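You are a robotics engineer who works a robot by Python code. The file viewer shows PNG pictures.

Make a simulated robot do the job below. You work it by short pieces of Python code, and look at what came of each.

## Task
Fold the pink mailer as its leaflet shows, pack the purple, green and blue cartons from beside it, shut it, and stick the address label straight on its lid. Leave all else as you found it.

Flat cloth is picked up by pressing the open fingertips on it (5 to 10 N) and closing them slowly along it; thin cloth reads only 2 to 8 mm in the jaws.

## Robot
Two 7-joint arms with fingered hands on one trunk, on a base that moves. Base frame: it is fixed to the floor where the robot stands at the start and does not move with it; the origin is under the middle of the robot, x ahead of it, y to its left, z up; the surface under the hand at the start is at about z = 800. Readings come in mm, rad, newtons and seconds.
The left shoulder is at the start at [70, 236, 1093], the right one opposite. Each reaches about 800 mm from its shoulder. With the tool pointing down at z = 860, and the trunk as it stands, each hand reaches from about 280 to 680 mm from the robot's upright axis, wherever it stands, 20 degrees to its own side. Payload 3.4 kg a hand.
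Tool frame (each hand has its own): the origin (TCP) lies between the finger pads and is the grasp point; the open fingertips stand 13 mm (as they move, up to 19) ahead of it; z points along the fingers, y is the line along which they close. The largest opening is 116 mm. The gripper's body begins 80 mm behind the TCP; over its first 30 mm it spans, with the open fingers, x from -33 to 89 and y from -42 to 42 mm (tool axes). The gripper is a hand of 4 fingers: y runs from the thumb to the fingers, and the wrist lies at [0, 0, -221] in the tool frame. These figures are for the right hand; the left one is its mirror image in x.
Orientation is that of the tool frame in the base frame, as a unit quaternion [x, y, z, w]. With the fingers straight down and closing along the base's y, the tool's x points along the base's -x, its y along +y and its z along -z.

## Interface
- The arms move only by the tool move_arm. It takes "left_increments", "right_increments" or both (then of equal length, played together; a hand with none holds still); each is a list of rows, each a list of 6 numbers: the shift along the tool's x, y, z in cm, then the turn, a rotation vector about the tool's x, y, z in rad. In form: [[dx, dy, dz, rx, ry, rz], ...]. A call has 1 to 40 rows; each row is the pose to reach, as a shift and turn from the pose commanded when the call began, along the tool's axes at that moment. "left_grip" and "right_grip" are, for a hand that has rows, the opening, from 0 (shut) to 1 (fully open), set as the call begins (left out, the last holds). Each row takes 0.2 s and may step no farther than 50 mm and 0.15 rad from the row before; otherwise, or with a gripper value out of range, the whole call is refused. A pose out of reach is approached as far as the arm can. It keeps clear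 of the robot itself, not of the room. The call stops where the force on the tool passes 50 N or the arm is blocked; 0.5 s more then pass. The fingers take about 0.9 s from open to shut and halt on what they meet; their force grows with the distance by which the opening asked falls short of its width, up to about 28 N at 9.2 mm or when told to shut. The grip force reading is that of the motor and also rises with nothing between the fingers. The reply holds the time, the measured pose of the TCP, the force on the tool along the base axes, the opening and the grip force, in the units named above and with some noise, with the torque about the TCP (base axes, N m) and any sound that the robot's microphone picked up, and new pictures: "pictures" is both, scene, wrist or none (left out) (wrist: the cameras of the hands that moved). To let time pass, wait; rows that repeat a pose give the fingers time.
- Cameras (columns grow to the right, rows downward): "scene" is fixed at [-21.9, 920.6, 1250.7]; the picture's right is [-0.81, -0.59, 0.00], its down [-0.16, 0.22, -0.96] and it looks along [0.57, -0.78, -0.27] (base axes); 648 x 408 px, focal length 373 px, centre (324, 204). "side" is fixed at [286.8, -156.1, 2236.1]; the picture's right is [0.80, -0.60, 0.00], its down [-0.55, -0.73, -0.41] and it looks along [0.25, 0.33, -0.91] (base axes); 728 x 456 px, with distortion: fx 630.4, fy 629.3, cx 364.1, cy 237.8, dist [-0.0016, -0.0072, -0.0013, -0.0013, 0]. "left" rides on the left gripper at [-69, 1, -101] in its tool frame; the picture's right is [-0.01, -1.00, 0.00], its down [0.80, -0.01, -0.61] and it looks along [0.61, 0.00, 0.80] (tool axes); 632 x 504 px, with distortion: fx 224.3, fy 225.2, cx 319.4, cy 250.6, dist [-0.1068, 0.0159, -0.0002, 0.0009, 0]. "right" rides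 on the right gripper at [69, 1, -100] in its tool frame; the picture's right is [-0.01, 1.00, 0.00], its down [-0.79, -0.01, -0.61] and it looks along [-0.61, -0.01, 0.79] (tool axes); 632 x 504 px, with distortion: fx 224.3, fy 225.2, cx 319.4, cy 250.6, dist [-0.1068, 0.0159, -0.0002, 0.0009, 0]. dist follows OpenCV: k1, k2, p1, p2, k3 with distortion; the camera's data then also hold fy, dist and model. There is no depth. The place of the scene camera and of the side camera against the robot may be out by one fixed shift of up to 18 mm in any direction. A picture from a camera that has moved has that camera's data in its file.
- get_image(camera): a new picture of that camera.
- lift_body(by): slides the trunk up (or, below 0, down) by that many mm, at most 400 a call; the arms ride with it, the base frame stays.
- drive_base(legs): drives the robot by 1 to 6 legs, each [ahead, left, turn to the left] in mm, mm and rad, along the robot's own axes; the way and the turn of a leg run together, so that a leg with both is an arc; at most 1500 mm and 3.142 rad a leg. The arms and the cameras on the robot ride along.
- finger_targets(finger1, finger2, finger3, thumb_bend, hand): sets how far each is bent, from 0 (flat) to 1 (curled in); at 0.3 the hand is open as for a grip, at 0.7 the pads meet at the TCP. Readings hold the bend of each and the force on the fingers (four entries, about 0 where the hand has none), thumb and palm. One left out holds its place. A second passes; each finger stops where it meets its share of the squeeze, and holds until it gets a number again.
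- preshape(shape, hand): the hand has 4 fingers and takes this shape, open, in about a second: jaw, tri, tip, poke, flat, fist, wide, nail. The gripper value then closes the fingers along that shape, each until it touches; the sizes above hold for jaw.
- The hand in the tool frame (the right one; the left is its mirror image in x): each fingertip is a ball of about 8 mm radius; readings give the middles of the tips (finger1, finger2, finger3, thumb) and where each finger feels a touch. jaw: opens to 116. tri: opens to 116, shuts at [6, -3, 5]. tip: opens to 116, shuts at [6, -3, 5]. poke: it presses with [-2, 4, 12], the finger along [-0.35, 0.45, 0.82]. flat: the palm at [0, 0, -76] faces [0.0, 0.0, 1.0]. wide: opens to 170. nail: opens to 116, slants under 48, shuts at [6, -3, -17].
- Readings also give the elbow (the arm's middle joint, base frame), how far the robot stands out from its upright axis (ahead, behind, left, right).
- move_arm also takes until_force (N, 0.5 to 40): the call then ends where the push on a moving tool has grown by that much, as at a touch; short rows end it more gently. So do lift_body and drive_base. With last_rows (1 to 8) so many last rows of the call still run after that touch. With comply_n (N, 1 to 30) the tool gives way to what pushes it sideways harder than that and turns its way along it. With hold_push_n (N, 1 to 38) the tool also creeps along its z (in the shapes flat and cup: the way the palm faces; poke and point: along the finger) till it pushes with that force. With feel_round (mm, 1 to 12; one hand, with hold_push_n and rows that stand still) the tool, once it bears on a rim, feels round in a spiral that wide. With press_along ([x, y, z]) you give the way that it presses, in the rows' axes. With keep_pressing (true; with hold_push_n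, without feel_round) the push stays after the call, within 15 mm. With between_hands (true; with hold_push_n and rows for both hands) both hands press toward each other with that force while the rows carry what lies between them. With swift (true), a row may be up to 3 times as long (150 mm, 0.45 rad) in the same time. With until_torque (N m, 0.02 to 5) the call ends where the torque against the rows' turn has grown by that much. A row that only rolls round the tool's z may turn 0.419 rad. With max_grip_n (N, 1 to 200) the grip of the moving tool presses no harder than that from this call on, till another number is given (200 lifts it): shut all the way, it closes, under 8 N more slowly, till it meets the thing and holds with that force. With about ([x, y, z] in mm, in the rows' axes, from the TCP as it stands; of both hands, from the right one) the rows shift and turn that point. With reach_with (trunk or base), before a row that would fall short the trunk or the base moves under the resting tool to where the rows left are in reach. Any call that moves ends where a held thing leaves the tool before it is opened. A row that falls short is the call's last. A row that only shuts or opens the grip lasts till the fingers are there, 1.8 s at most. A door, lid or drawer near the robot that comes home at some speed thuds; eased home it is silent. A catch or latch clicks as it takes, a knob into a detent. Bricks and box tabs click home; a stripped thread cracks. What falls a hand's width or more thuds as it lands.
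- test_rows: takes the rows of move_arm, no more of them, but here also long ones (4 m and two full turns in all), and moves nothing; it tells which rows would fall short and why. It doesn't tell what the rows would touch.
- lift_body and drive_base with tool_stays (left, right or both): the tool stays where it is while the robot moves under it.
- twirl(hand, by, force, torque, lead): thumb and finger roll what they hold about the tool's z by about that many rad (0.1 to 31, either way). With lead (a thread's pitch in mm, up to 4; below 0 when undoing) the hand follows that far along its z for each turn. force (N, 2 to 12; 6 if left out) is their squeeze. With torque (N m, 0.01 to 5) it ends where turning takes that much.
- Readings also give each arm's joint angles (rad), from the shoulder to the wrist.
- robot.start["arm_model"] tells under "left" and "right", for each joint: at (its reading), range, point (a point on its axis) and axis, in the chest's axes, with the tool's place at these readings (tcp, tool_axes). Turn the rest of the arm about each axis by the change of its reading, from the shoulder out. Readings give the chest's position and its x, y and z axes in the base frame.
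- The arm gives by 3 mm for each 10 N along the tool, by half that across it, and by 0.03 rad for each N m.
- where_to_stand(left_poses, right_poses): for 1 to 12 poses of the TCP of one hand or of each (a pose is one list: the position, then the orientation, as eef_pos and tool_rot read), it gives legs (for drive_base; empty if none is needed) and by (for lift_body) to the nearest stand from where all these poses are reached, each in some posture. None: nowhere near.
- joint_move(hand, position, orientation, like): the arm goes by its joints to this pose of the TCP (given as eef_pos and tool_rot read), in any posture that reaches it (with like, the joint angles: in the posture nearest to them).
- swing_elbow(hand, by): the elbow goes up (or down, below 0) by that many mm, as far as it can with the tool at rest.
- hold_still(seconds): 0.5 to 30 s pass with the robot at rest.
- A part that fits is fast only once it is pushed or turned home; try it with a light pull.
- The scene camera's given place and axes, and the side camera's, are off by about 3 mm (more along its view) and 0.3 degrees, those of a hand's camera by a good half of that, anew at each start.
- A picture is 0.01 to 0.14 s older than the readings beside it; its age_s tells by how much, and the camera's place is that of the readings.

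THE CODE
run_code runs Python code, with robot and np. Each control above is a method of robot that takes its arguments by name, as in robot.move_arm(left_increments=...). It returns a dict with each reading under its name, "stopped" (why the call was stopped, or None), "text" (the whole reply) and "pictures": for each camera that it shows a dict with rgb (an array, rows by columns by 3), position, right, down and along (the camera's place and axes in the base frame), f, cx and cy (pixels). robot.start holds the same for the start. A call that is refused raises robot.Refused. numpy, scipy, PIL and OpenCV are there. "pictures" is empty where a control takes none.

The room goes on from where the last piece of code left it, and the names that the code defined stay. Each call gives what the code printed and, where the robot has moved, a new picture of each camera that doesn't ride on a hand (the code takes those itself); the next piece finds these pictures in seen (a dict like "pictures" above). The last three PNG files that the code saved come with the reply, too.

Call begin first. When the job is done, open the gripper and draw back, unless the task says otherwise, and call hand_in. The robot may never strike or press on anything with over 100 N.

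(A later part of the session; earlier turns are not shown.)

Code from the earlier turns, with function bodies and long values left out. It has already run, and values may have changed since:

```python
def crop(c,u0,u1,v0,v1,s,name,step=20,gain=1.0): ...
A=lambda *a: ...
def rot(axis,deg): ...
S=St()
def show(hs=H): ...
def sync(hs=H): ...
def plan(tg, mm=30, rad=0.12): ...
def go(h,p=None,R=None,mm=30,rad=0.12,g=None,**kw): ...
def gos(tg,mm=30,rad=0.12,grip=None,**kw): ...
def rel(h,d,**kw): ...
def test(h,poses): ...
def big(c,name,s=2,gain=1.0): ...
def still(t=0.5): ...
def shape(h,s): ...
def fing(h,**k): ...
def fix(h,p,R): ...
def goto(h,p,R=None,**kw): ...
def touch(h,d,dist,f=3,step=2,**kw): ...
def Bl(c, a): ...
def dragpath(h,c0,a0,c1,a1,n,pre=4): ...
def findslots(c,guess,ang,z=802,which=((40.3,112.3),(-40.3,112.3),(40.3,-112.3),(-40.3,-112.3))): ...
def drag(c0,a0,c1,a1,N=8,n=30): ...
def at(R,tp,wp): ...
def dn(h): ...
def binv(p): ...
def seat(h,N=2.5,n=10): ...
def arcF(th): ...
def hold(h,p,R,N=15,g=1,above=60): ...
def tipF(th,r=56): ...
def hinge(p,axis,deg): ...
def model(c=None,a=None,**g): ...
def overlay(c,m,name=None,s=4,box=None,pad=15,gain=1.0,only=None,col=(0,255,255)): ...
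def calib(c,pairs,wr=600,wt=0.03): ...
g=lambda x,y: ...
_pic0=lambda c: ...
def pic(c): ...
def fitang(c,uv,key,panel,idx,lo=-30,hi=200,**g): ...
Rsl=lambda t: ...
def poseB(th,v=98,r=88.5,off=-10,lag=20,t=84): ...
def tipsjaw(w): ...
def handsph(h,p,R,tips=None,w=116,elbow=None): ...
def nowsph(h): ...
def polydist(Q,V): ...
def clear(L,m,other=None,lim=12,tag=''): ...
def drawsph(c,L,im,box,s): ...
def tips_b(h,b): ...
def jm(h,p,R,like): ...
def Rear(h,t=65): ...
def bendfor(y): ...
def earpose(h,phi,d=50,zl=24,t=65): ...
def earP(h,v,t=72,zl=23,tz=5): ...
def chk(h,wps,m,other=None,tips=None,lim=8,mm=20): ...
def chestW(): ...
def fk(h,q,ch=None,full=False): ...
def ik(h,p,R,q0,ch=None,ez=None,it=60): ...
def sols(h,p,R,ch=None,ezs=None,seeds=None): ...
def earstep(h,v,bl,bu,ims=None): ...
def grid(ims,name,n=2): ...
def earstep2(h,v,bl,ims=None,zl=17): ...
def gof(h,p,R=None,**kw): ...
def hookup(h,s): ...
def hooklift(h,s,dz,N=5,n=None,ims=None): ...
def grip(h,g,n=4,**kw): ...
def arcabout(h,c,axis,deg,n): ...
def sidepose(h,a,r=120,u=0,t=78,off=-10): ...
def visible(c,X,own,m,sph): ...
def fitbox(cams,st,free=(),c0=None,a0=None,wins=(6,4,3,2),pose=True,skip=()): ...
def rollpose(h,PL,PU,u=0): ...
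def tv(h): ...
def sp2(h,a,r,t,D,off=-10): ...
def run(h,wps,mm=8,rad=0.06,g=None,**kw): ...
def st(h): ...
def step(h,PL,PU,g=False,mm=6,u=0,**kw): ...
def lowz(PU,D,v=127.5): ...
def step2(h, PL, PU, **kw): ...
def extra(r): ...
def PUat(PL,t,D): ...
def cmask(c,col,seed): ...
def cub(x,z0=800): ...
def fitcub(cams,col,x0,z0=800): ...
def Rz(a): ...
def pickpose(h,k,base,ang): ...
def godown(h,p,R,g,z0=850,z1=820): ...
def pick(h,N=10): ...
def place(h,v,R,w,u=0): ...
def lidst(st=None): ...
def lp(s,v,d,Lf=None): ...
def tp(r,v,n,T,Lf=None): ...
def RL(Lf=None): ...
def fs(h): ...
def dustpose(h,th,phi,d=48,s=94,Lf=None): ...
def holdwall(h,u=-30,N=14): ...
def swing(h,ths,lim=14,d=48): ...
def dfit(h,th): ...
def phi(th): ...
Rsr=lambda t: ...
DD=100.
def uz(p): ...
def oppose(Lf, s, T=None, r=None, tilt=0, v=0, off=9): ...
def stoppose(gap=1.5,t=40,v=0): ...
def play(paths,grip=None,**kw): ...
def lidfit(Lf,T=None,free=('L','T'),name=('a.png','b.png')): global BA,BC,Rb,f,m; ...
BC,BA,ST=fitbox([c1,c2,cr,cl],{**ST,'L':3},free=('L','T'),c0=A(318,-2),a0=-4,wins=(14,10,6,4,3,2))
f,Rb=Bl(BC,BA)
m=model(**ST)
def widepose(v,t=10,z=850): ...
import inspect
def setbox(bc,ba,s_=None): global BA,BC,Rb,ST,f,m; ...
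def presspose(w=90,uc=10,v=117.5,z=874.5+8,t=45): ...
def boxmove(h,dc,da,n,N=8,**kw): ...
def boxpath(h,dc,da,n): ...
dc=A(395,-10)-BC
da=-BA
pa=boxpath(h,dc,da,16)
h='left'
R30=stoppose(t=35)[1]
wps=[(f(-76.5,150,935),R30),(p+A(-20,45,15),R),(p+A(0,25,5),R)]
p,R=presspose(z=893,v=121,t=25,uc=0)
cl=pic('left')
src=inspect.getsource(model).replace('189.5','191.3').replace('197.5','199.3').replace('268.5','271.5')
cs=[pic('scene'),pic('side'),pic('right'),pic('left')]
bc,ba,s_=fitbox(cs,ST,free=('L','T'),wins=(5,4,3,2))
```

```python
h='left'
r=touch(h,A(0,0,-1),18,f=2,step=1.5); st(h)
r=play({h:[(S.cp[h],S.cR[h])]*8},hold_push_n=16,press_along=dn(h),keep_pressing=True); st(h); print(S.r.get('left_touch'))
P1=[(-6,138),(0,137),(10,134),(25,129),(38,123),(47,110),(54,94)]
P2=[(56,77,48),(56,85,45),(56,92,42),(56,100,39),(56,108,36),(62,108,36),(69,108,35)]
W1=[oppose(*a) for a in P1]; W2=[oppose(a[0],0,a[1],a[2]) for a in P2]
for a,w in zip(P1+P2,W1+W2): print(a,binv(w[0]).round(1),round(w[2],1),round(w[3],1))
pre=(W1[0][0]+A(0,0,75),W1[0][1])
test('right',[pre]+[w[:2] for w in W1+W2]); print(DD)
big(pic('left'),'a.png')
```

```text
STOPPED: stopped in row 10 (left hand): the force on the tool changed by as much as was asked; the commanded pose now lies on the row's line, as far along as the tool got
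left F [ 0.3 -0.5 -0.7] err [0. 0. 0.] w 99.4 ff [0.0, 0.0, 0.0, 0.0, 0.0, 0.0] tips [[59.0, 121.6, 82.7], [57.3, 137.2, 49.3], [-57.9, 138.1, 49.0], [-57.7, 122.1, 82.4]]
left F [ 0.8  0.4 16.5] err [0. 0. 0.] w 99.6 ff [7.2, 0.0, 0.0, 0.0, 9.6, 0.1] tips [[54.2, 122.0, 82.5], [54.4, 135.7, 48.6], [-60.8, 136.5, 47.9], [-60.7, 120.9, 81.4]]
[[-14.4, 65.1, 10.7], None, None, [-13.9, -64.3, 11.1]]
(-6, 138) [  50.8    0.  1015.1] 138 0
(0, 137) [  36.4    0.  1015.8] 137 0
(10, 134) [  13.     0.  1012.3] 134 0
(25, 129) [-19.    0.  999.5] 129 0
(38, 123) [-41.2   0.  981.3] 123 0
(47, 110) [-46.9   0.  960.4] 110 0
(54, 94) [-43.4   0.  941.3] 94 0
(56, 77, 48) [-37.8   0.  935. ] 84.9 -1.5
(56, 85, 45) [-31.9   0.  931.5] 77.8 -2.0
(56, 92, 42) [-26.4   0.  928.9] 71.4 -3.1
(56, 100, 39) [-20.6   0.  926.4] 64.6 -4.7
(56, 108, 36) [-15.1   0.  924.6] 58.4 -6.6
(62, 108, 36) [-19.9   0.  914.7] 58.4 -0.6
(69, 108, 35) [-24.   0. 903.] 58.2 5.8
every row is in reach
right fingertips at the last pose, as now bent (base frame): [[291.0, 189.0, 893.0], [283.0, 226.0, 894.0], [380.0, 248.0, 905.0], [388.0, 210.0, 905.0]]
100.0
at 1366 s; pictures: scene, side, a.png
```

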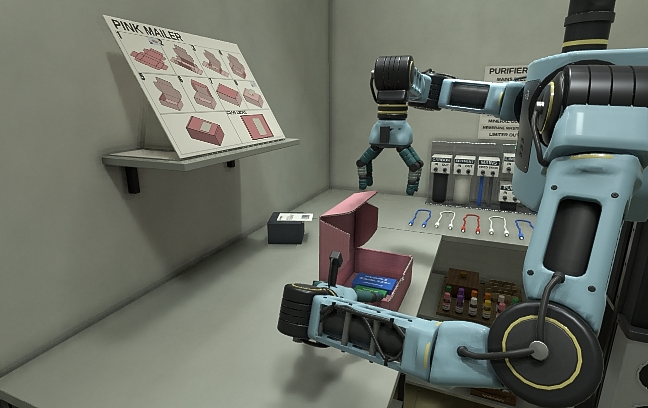

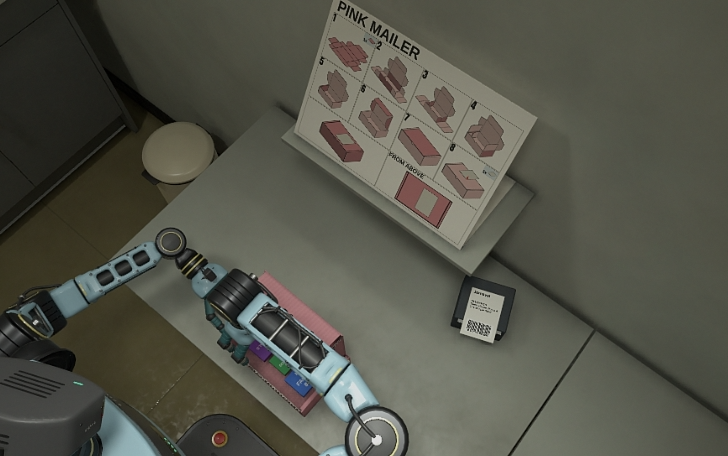

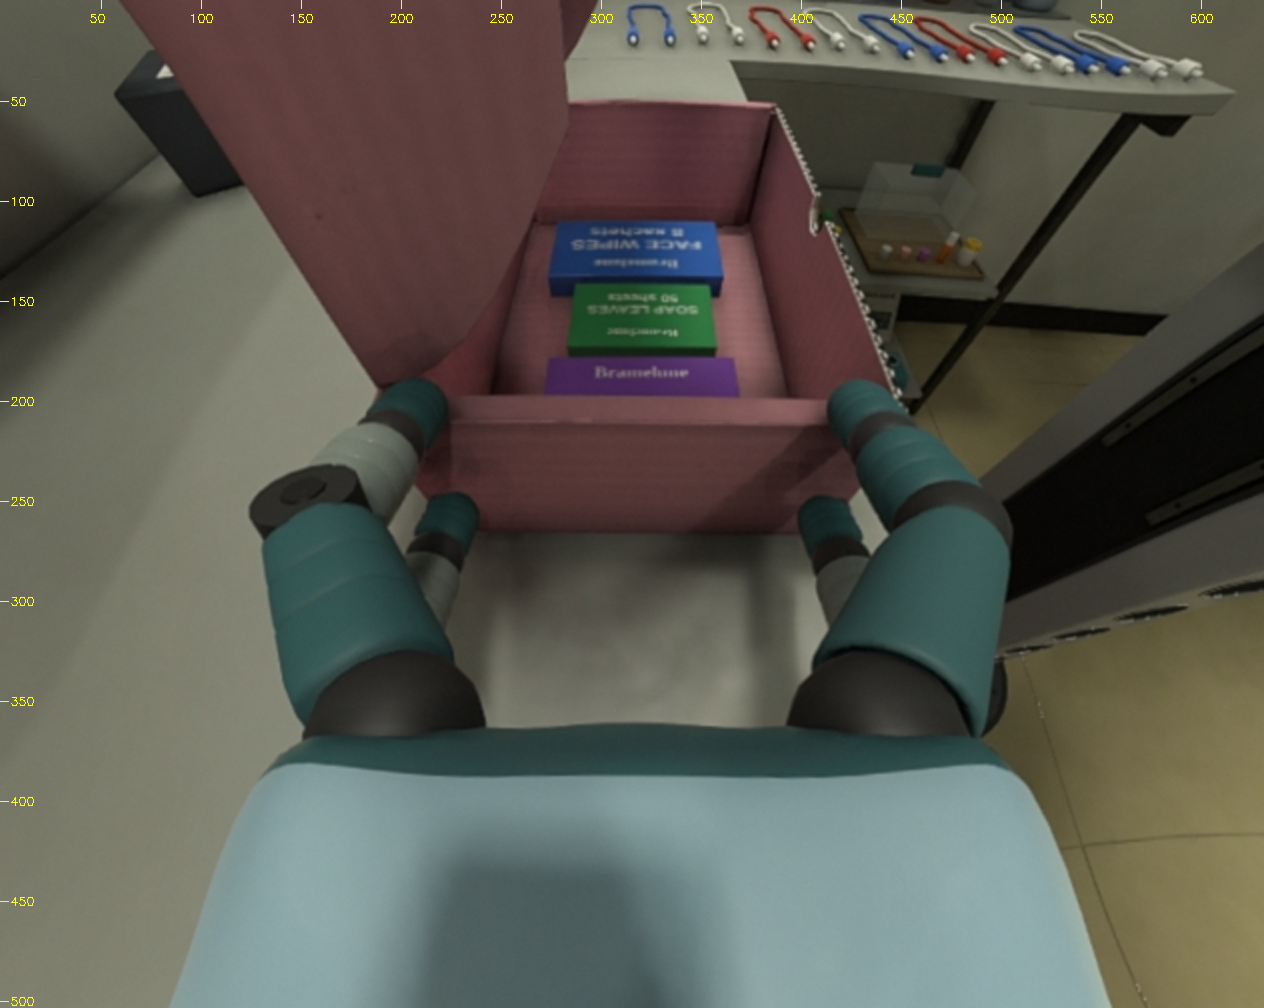

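```python
h='right'
e=oppose(-2,138)[:2]; pre=(e[0]+A(0,0,62),e[1])
chk(h,[pre,e],m,other=nowsph('left'),tips=tipsjaw(84),lim=15)
go(h,*pre,mm=15); fix(h,*pre)
r=go(h,*e,mm=6,until_force=3); st(h)
if not r.get('stopped'):
    r=gos({h:[oppose(*a)[:2] for a in P1[1:4]]},mm=5,until_force=8); st(h); st('left')
    bc,ba,s_,cs=lidfit(24); crop(cs[0],290,440,150,350,5,'c.png')
```

```text
chk n=9: tip3/L:6@8 tip2/L:6@8 tip3/T:6@7 tip2/T:6@7 mid3/L:6@8 mid2/L:6@8 mid3/T:7@8 mid2/T:7@8 tip1/T:12@6 tip0/T:12@6
right F [-1.1 -0.5 -0.3] err [-0.8  0.7  0.6] w 83.4 ff [0.0, 0.1, 0.0, 0.1, 0.0, 0.0] tips [[-10.3, 17.9, 210.4], [-8.8, -19.9, 210.4], [89.9, -19.5, 212.6], [90.0, 18.5, 211.7]]
right F [ 2.  -1.9  1. ] err [1.7 0.4 1.4] w 83.6 ff [0.1, 0.0, 1.1, 0.0, 1.0, 0.1] tips [[-68.0, 18.2, 194.2], [-66.5, -19.6, 194.1], [33.3, -19.7, 195.6], [32.3, 18.9, 195.8]]
left F [ 1.6  1.  15.5] err [ 0.8  1.5 -0.3] w 100.6 ff [4.2, 0.1, 0.0, 0.0, 11.8, 0.0] tips [[56.7, 122.9, 81.2], [54.9, 137.2, 47.4], [-60.3, 138.0, 48.6], [-58.9, 122.3, 81.8]]
fit [396.66 -10.05  -1.56] {'L': 23.6, 'T': 64.6} n [332, 252, 69, 231] med 0.55
at 1376 s; pictures: scene, side, a.png, b.png, c.png
```

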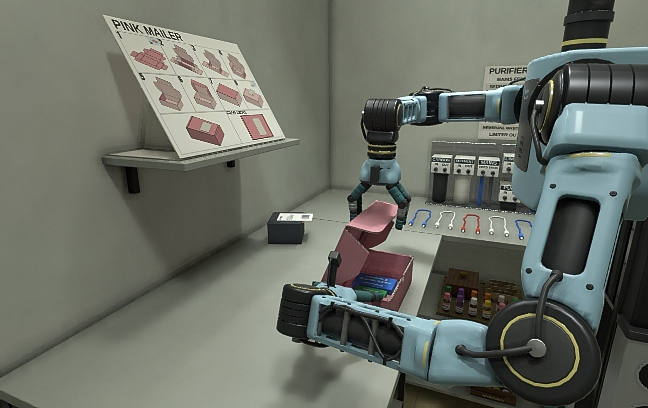

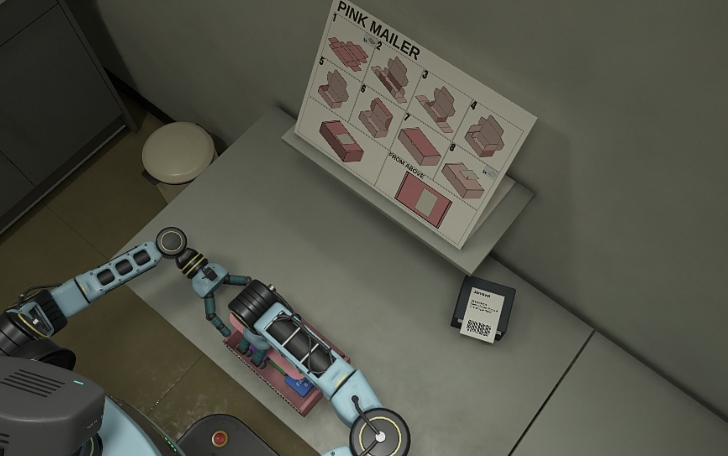

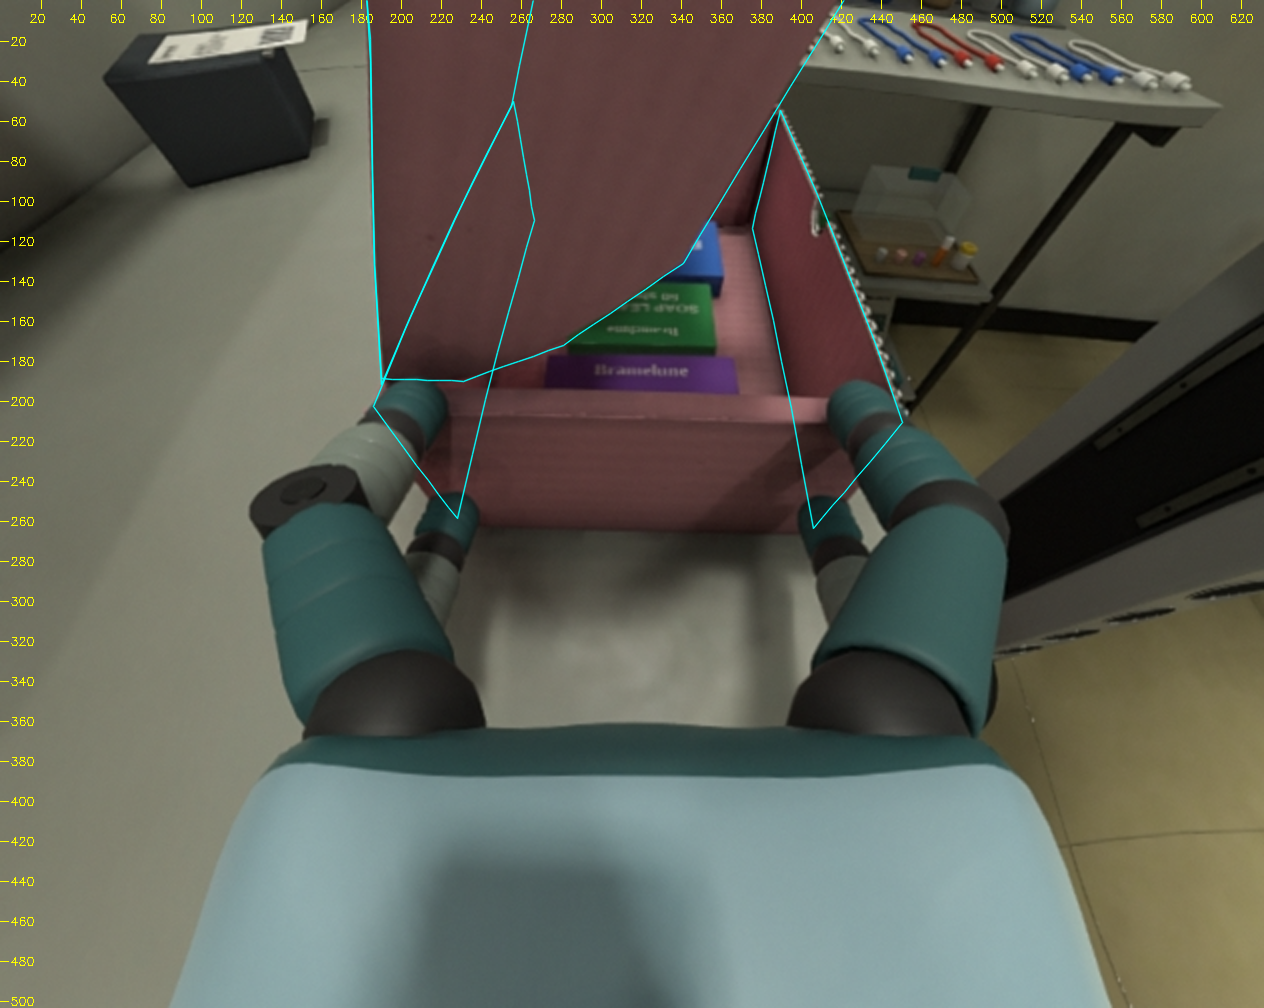

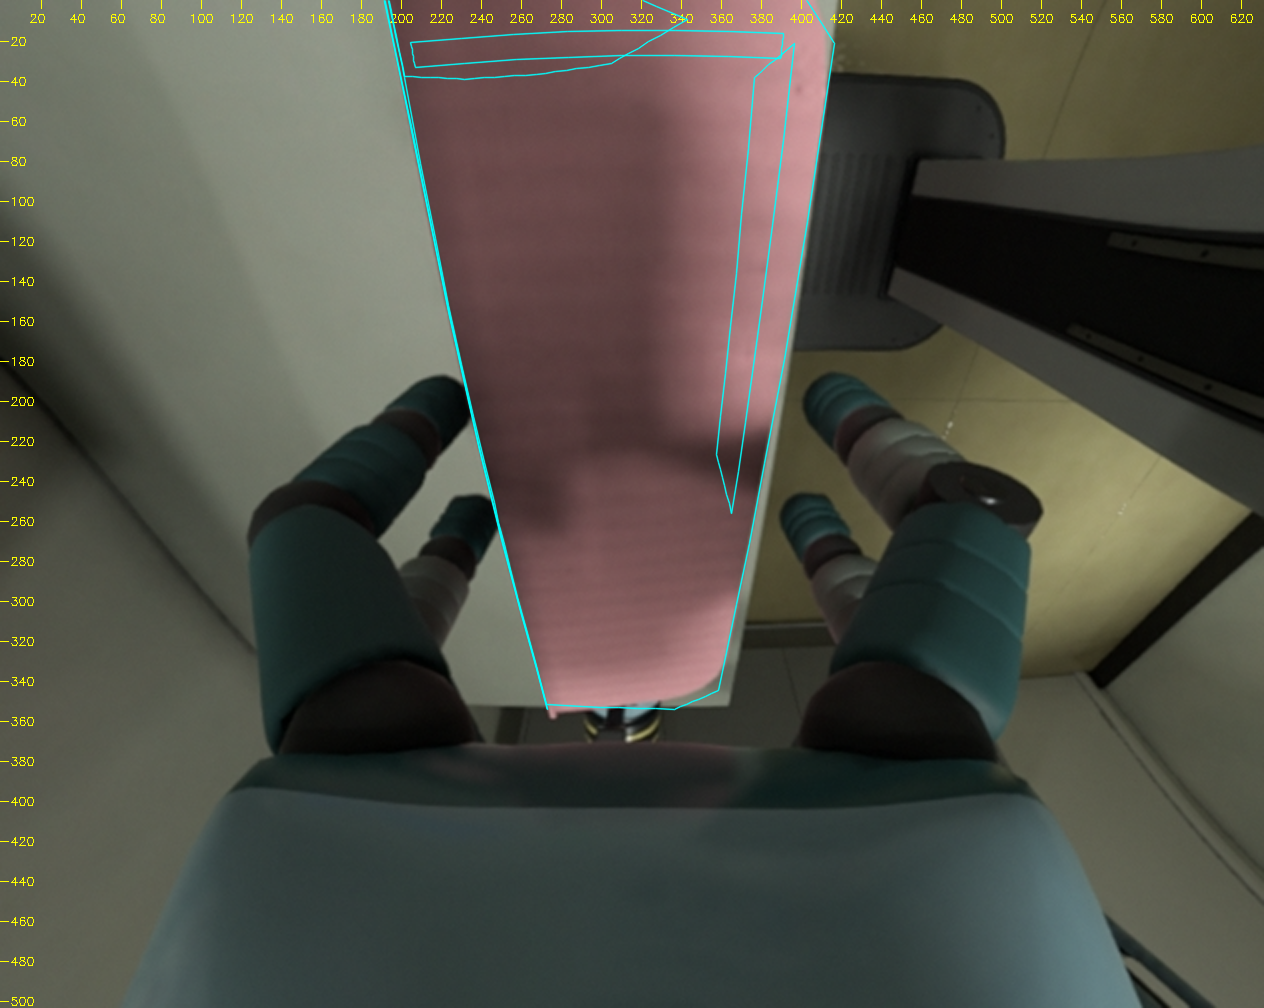

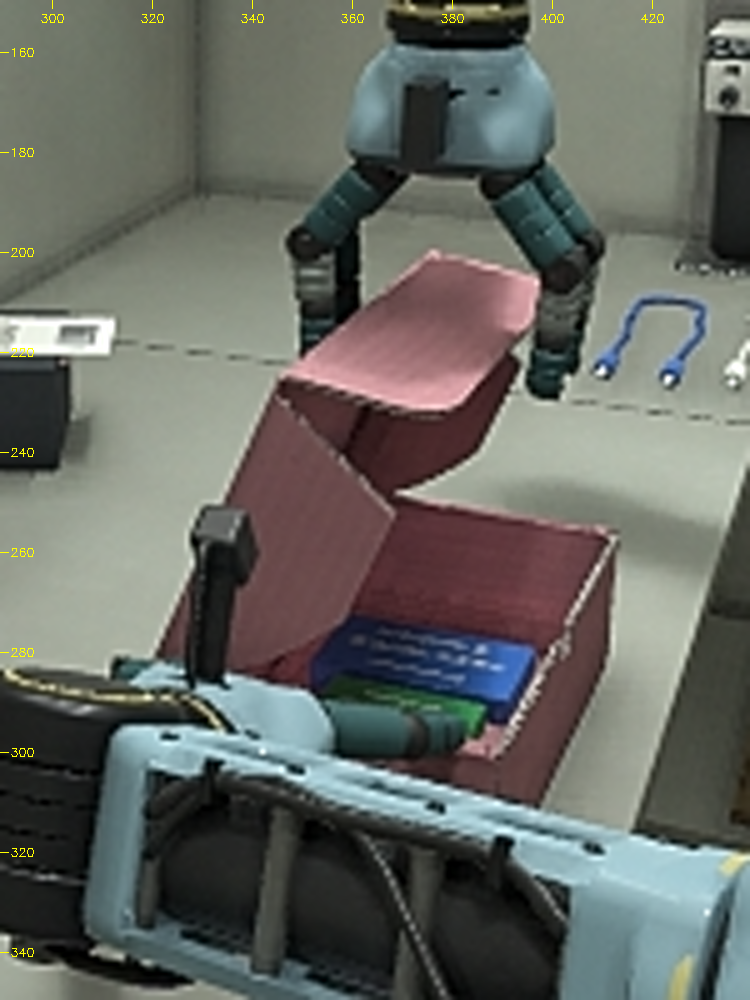

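```python
setbox(bc,ba,s_)
def frontinfo(Lf,p,R,T):
    Pf=uz(p+R@A(0,DD/2,5)); o=uz(lp(149.7,0,0,Lf)); e=uz(tp(1,0,0,T,Lf))-o; n=uz(tp(0,0,-1,T,Lf))-o
    return round(float((Pf-o)@e),1),round(float((Pf-o)@n),1)
Pn=[(25,129,-6),(27,128,-13),(33,123,-12),(39,114,-11),(45,103,-9),(50,95,-7)]
Wn=[oppose(a,b,tilt=c) for a,b,c in Pn]
for a,w in zip(Pn,Wn): print(a,binv(w[0]).round(1),frontinfo(a[0],w[0],w[1],65),frontinfo(a[0],w[0],w[1],58))
for a in [(52,66,52),(54,72,50),(56,77,48)]:
    w=oppose(a[0],0,a[1],a[2]); print(a,binv(w[0]).round(1),round(w[2],1),round(w[3],1))
test('right',[w[:2] for w in Wn])
r=gos({'right':[w[:2] for w in Wn[:5]]},mm=5,rad=0.05,until_force=8); st('right'); st('left')
bc,ba,s_,cs=lidfit(44,65); crop(cs[0],290,440,150,350,5,'c.png')
```

```text
(25, 129, -6) [ -18.2    0.  1004.7] (82.5, -4.5) (81.4, -14.5)
(27, 128, -13) [ -20.3    0.  1008.1] (79.3, 10.0) (79.9, 0.3)
(33, 123, -12) [-29.9   0.  997.1] (74.5, 13.8) (75.7, 4.6)
(39, 114, -11) [-35.5   0.  982.5] (67.4, 13.7) (68.6, 5.4)
(45, 103, -9) [-37.7   0.  965.8] (59.6, 10.0) (60.3, 2.6)
(50, 95, -7) [-38.6   0.  952.8] (53.5, 7.2) (54.0, 0.6)
(52, 66, 52) [-40.5   0.  949.2] 94.2 -6.1
(54, 72, 50) [-39.3   0.  941.6] 89.4 -3.5
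(56, 77, 48) [-37.8   0.  935. ] 84.9 -1.5
every row is in reach
right fingertips at the last pose, as now bent (base frame): [[271.0, 185.0, 954.0], [264.0, 222.0, 954.0], [361.0, 243.0, 942.0], [369.0, 206.0, 943.0]]
right F [0.6 1.  2.9] err [ 0.7 -0.4  1.3] w 82.4 ff [0.0, 0.0, 1.6, 0.0, 0.9, 0.1] tips [[-87.9, 19.1, 168.6], [-86.6, -18.7, 168.2], [11.4, -18.6, 154.4], [11.3, 19.5, 154.1]]
left F [-0.1  0.6 16.7] err [ 0.6  1.6 -0.5] w 99.6 ff [5.7, 0.0, 0.0, 0.0, 10.7, 0.0] tips [[55.8, 123.3, 81.3], [54.0, 137.6, 47.4], [-61.2, 137.5, 48.1], [-60.2, 121.4, 82.2]]
fit [395.27  -9.85  -2.12] {'L': 43.1, 'T': 71.4} n [268, 128, 100, 214] med 0.64
at 1380 s; pictures: scene, side, a.png, b.png, c.png
```

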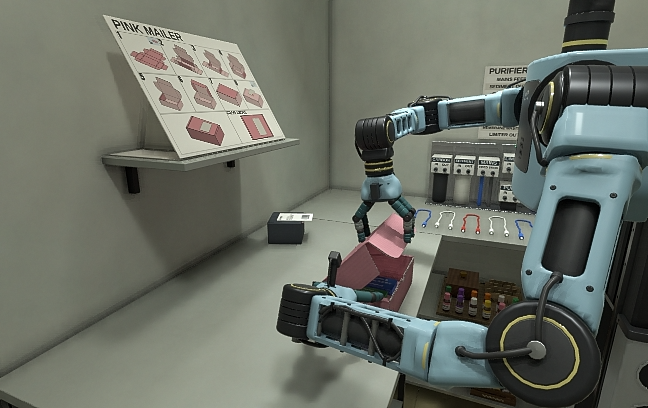

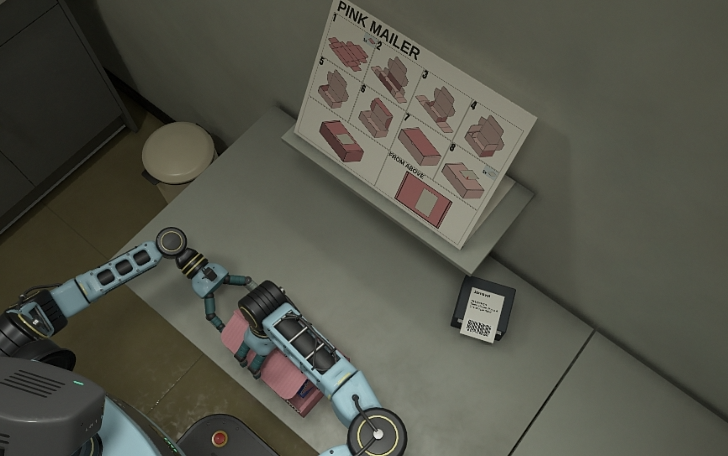

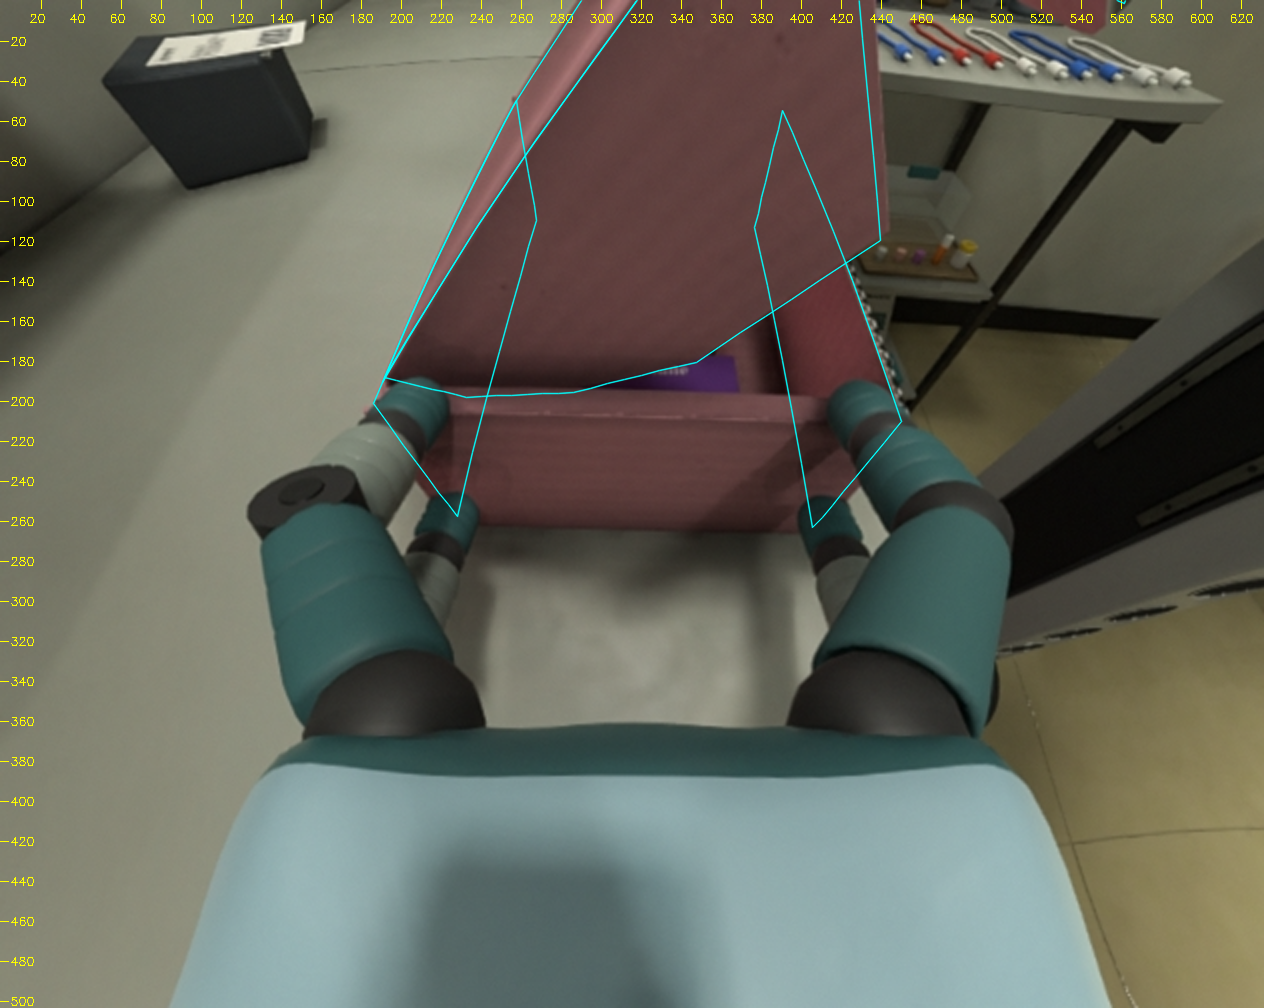

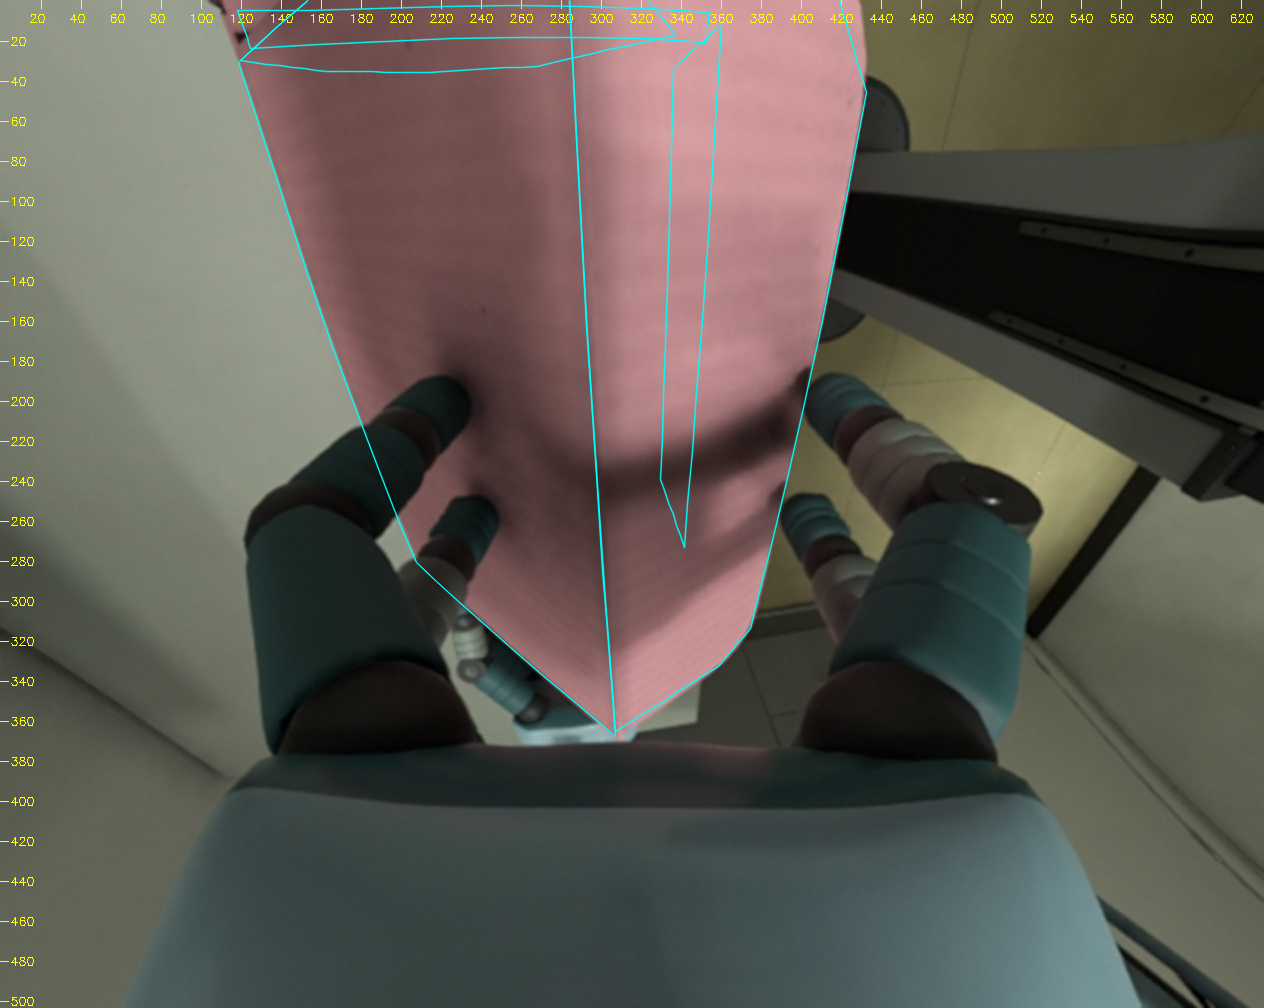

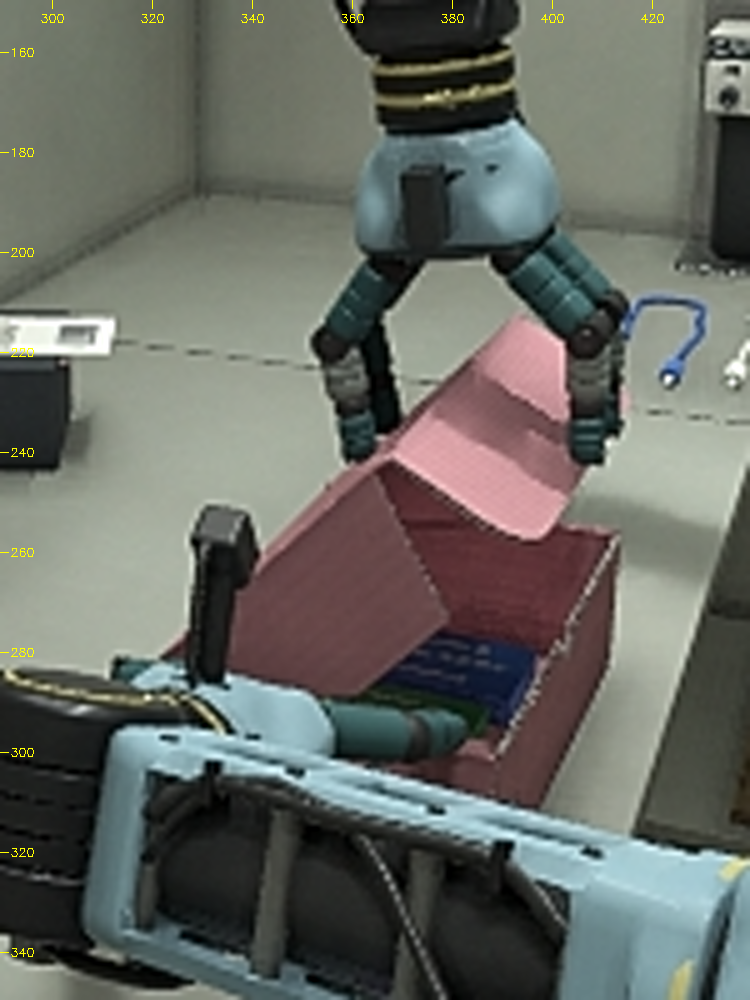

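```python
setbox(bc,ba,s_)
h='left'; sync(h); print(S.p[h],S.cp[h])
p,R=presspose(z=888,v=119.5,t=25,uc=0)
go(h,S.cp[h]+A(0,0,5),mm=2.5); go(h,p,R,mm=2); fix(h,p,R); st(h); st('right')
cs=[pic('scene'),pic('side'),pic('right'),pic('left')]
bc,ba,s_=fitbox(cs,ST,free=('L','T'),wins=(5,4,3,2)); setbox(bc,ba,s_); st(h)
crop(cs[1],200,380,270,440,6,'a.png'); overlay(cs[3],m,'b.png',2,box=(0,632,0,504),only=('F','pl','dl','sl'))
```

```text
[397.7 124.3 867.5] [397.7 124.3 867.5]
left F [0.4 0.1 0.5] err [ 1.  -1.  -2.3] w 99.9 ff [0.1, 0.1, 0.0, 0.1, 0.6, 0.1] tips [[57.9, 118.4, 85.0], [58.1, 134.3, 51.7], [-57.1, 135.1, 50.1], [-55.0, 118.4, 83.6]]
right F [0.7 0.3 2.2] err [2.4 0.5 0.8] w 84.7 ff [0.1, 0.0, 1.2, 0.0, 0.6, 0.1] tips [[-84.6, 19.2, 168.2], [-83.6, -18.6, 167.8], [14.9, -19.6, 153.0], [14.4, 18.0, 152.9]]
fit [392.41 -10.36  -2.33] {'L': 42.6, 'T': 72.8} n [251, 125, 102, 207] med 0.54
left F [0.4 0.1 0.5] err [ 1.  -1.  -2.3] w 99.9 ff [0.1, 0.1, 0.0, 0.1, 0.6, 0.1] tips [[60.3, 119.2, 85.0], [60.4, 135.2, 51.7], [-54.8, 135.5, 50.1], [-52.6, 118.9, 83.6]]
at 1383 s; pictures: scene, side, a.png, b.png
```

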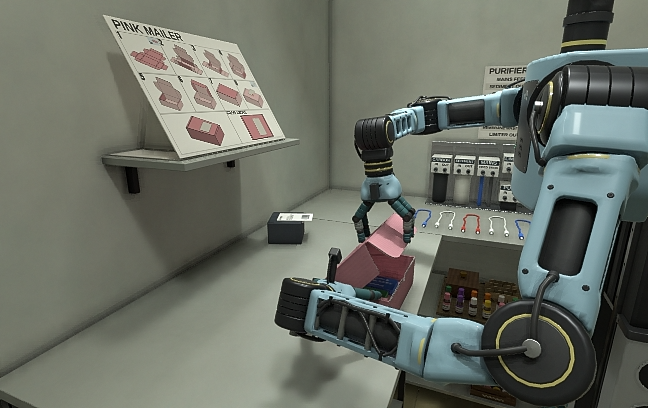

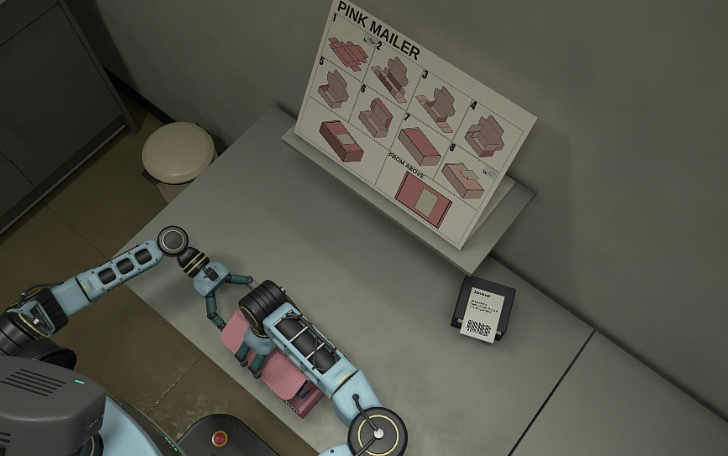

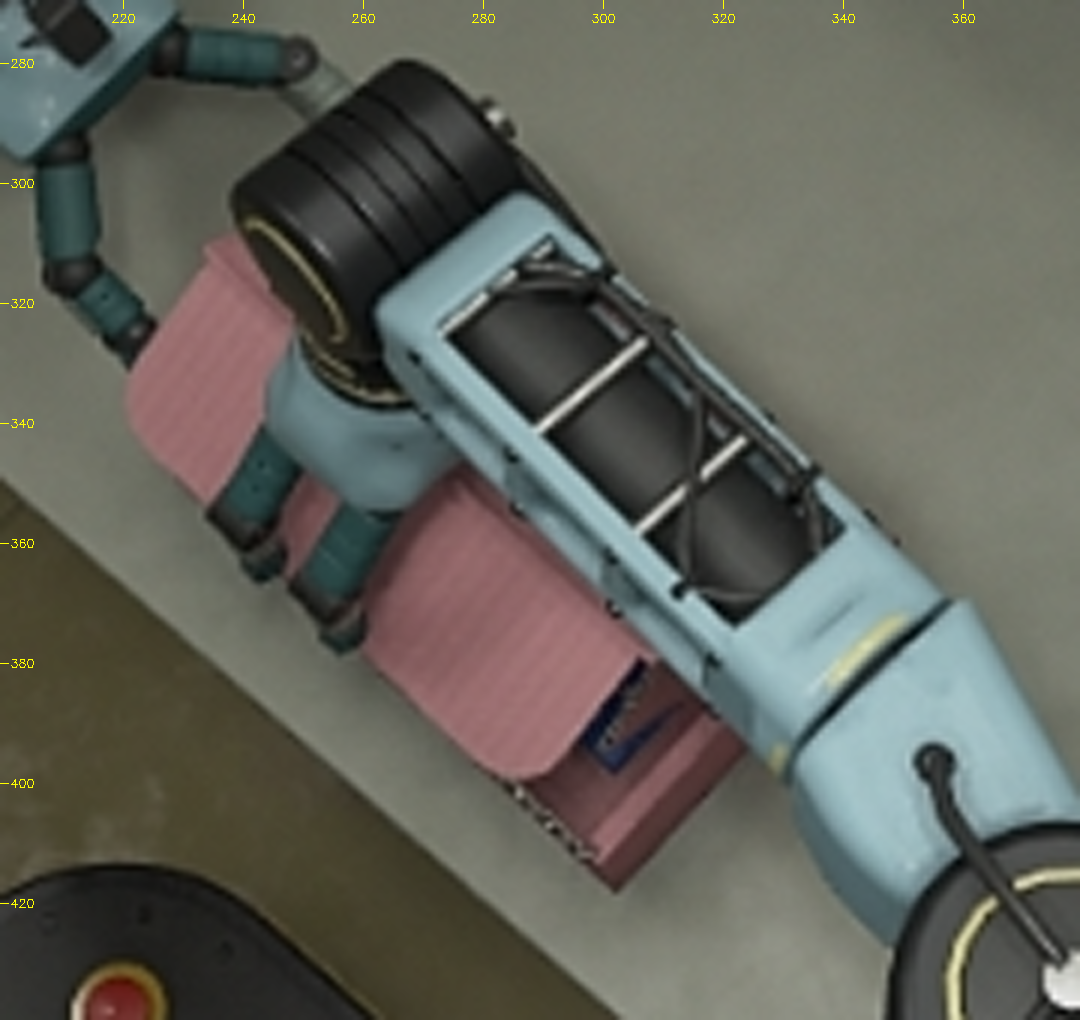

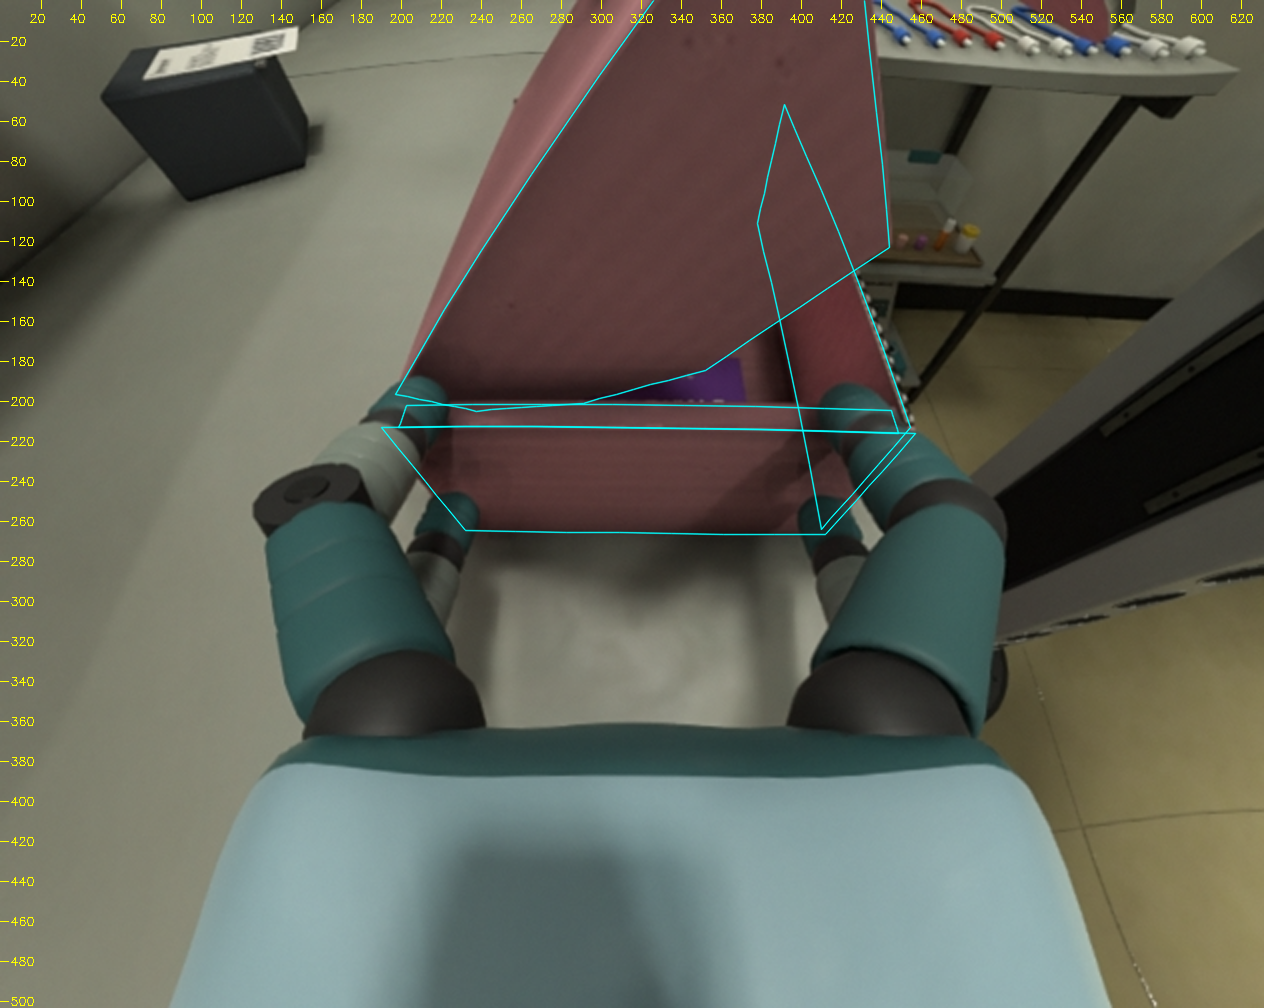

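```python
h='left'
r=play({h:[(S.cp[h],S.cR[h])]*8},hold_push_n=16,press_along=dn(h),keep_pressing=True); st(h)
cs=[pic('scene'),pic('side'),pic('right'),pic('left')]
bc,ba,s_=fitbox(cs,ST,free=('L','T'),wins=(4,3,2)); setbox(bc,ba,s_)
W=[oppose(46,103,tilt=-9)[:2],oppose(50,95,tilt=-7)[:2]]+[oppose(a[0],0,a[1],a[2])[:2] for a in [(52,66,52),(54,72,50),(56,77,48),(56,85,45),(56,92,42)]]
r=gos({'right':W},mm=4,rad=0.04,until_force=10); st('right'); st('left')
bc,ba,s_,cs=lidfit(55,90); crop(cs[0],290,440,150,350,5,'c.png')
```

```text
left F [ 2.7 -1.4 18.3] err [0. 0. 0.] w 98.4 ff [5.9, 0.0, 0.0, 0.0, 11.7, 0.1] tips [[61.3, 119.3, 82.4], [61.1, 134.8, 48.7], [-54.1, 134.2, 47.8], [-53.5, 118.4, 82.7]]
fit [393.58 -11.21  -2.54] {'L': 43.0, 'T': 71.7} n [262, 125, 103, 206] med 0.5
right F [-2.1  0.2  3.6] err [-0.9  0.1  0.5] w 83.9 ff [1.2, 1.1, 2.0, 0.0, 1.2, 0.0] tips [[-78.9, 19.0, 127.0], [-78.4, -18.6, 125.3], [22.7, -19.5, 121.3], [22.0, 18.1, 121.1]]
left F [ 1.6  0.7 18.7] err [-0.3 -0.   0.2] w 99.9 ff [5.6, 0.1, 0.0, 0.0, 12.7, 0.0] tips [[59.3, 120.1, 82.5], [59.1, 135.5, 48.9], [-56.1, 134.9, 48.0], [-56.8, 120.2, 83.0]]
fit [393.41  -9.02  -2.31] {'L': 54.2, 'T': 90.9} n [224, 179, 65, 192] med 0.47
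at 1388 s; pictures: scene, side, a.png, b.png, c.png
```

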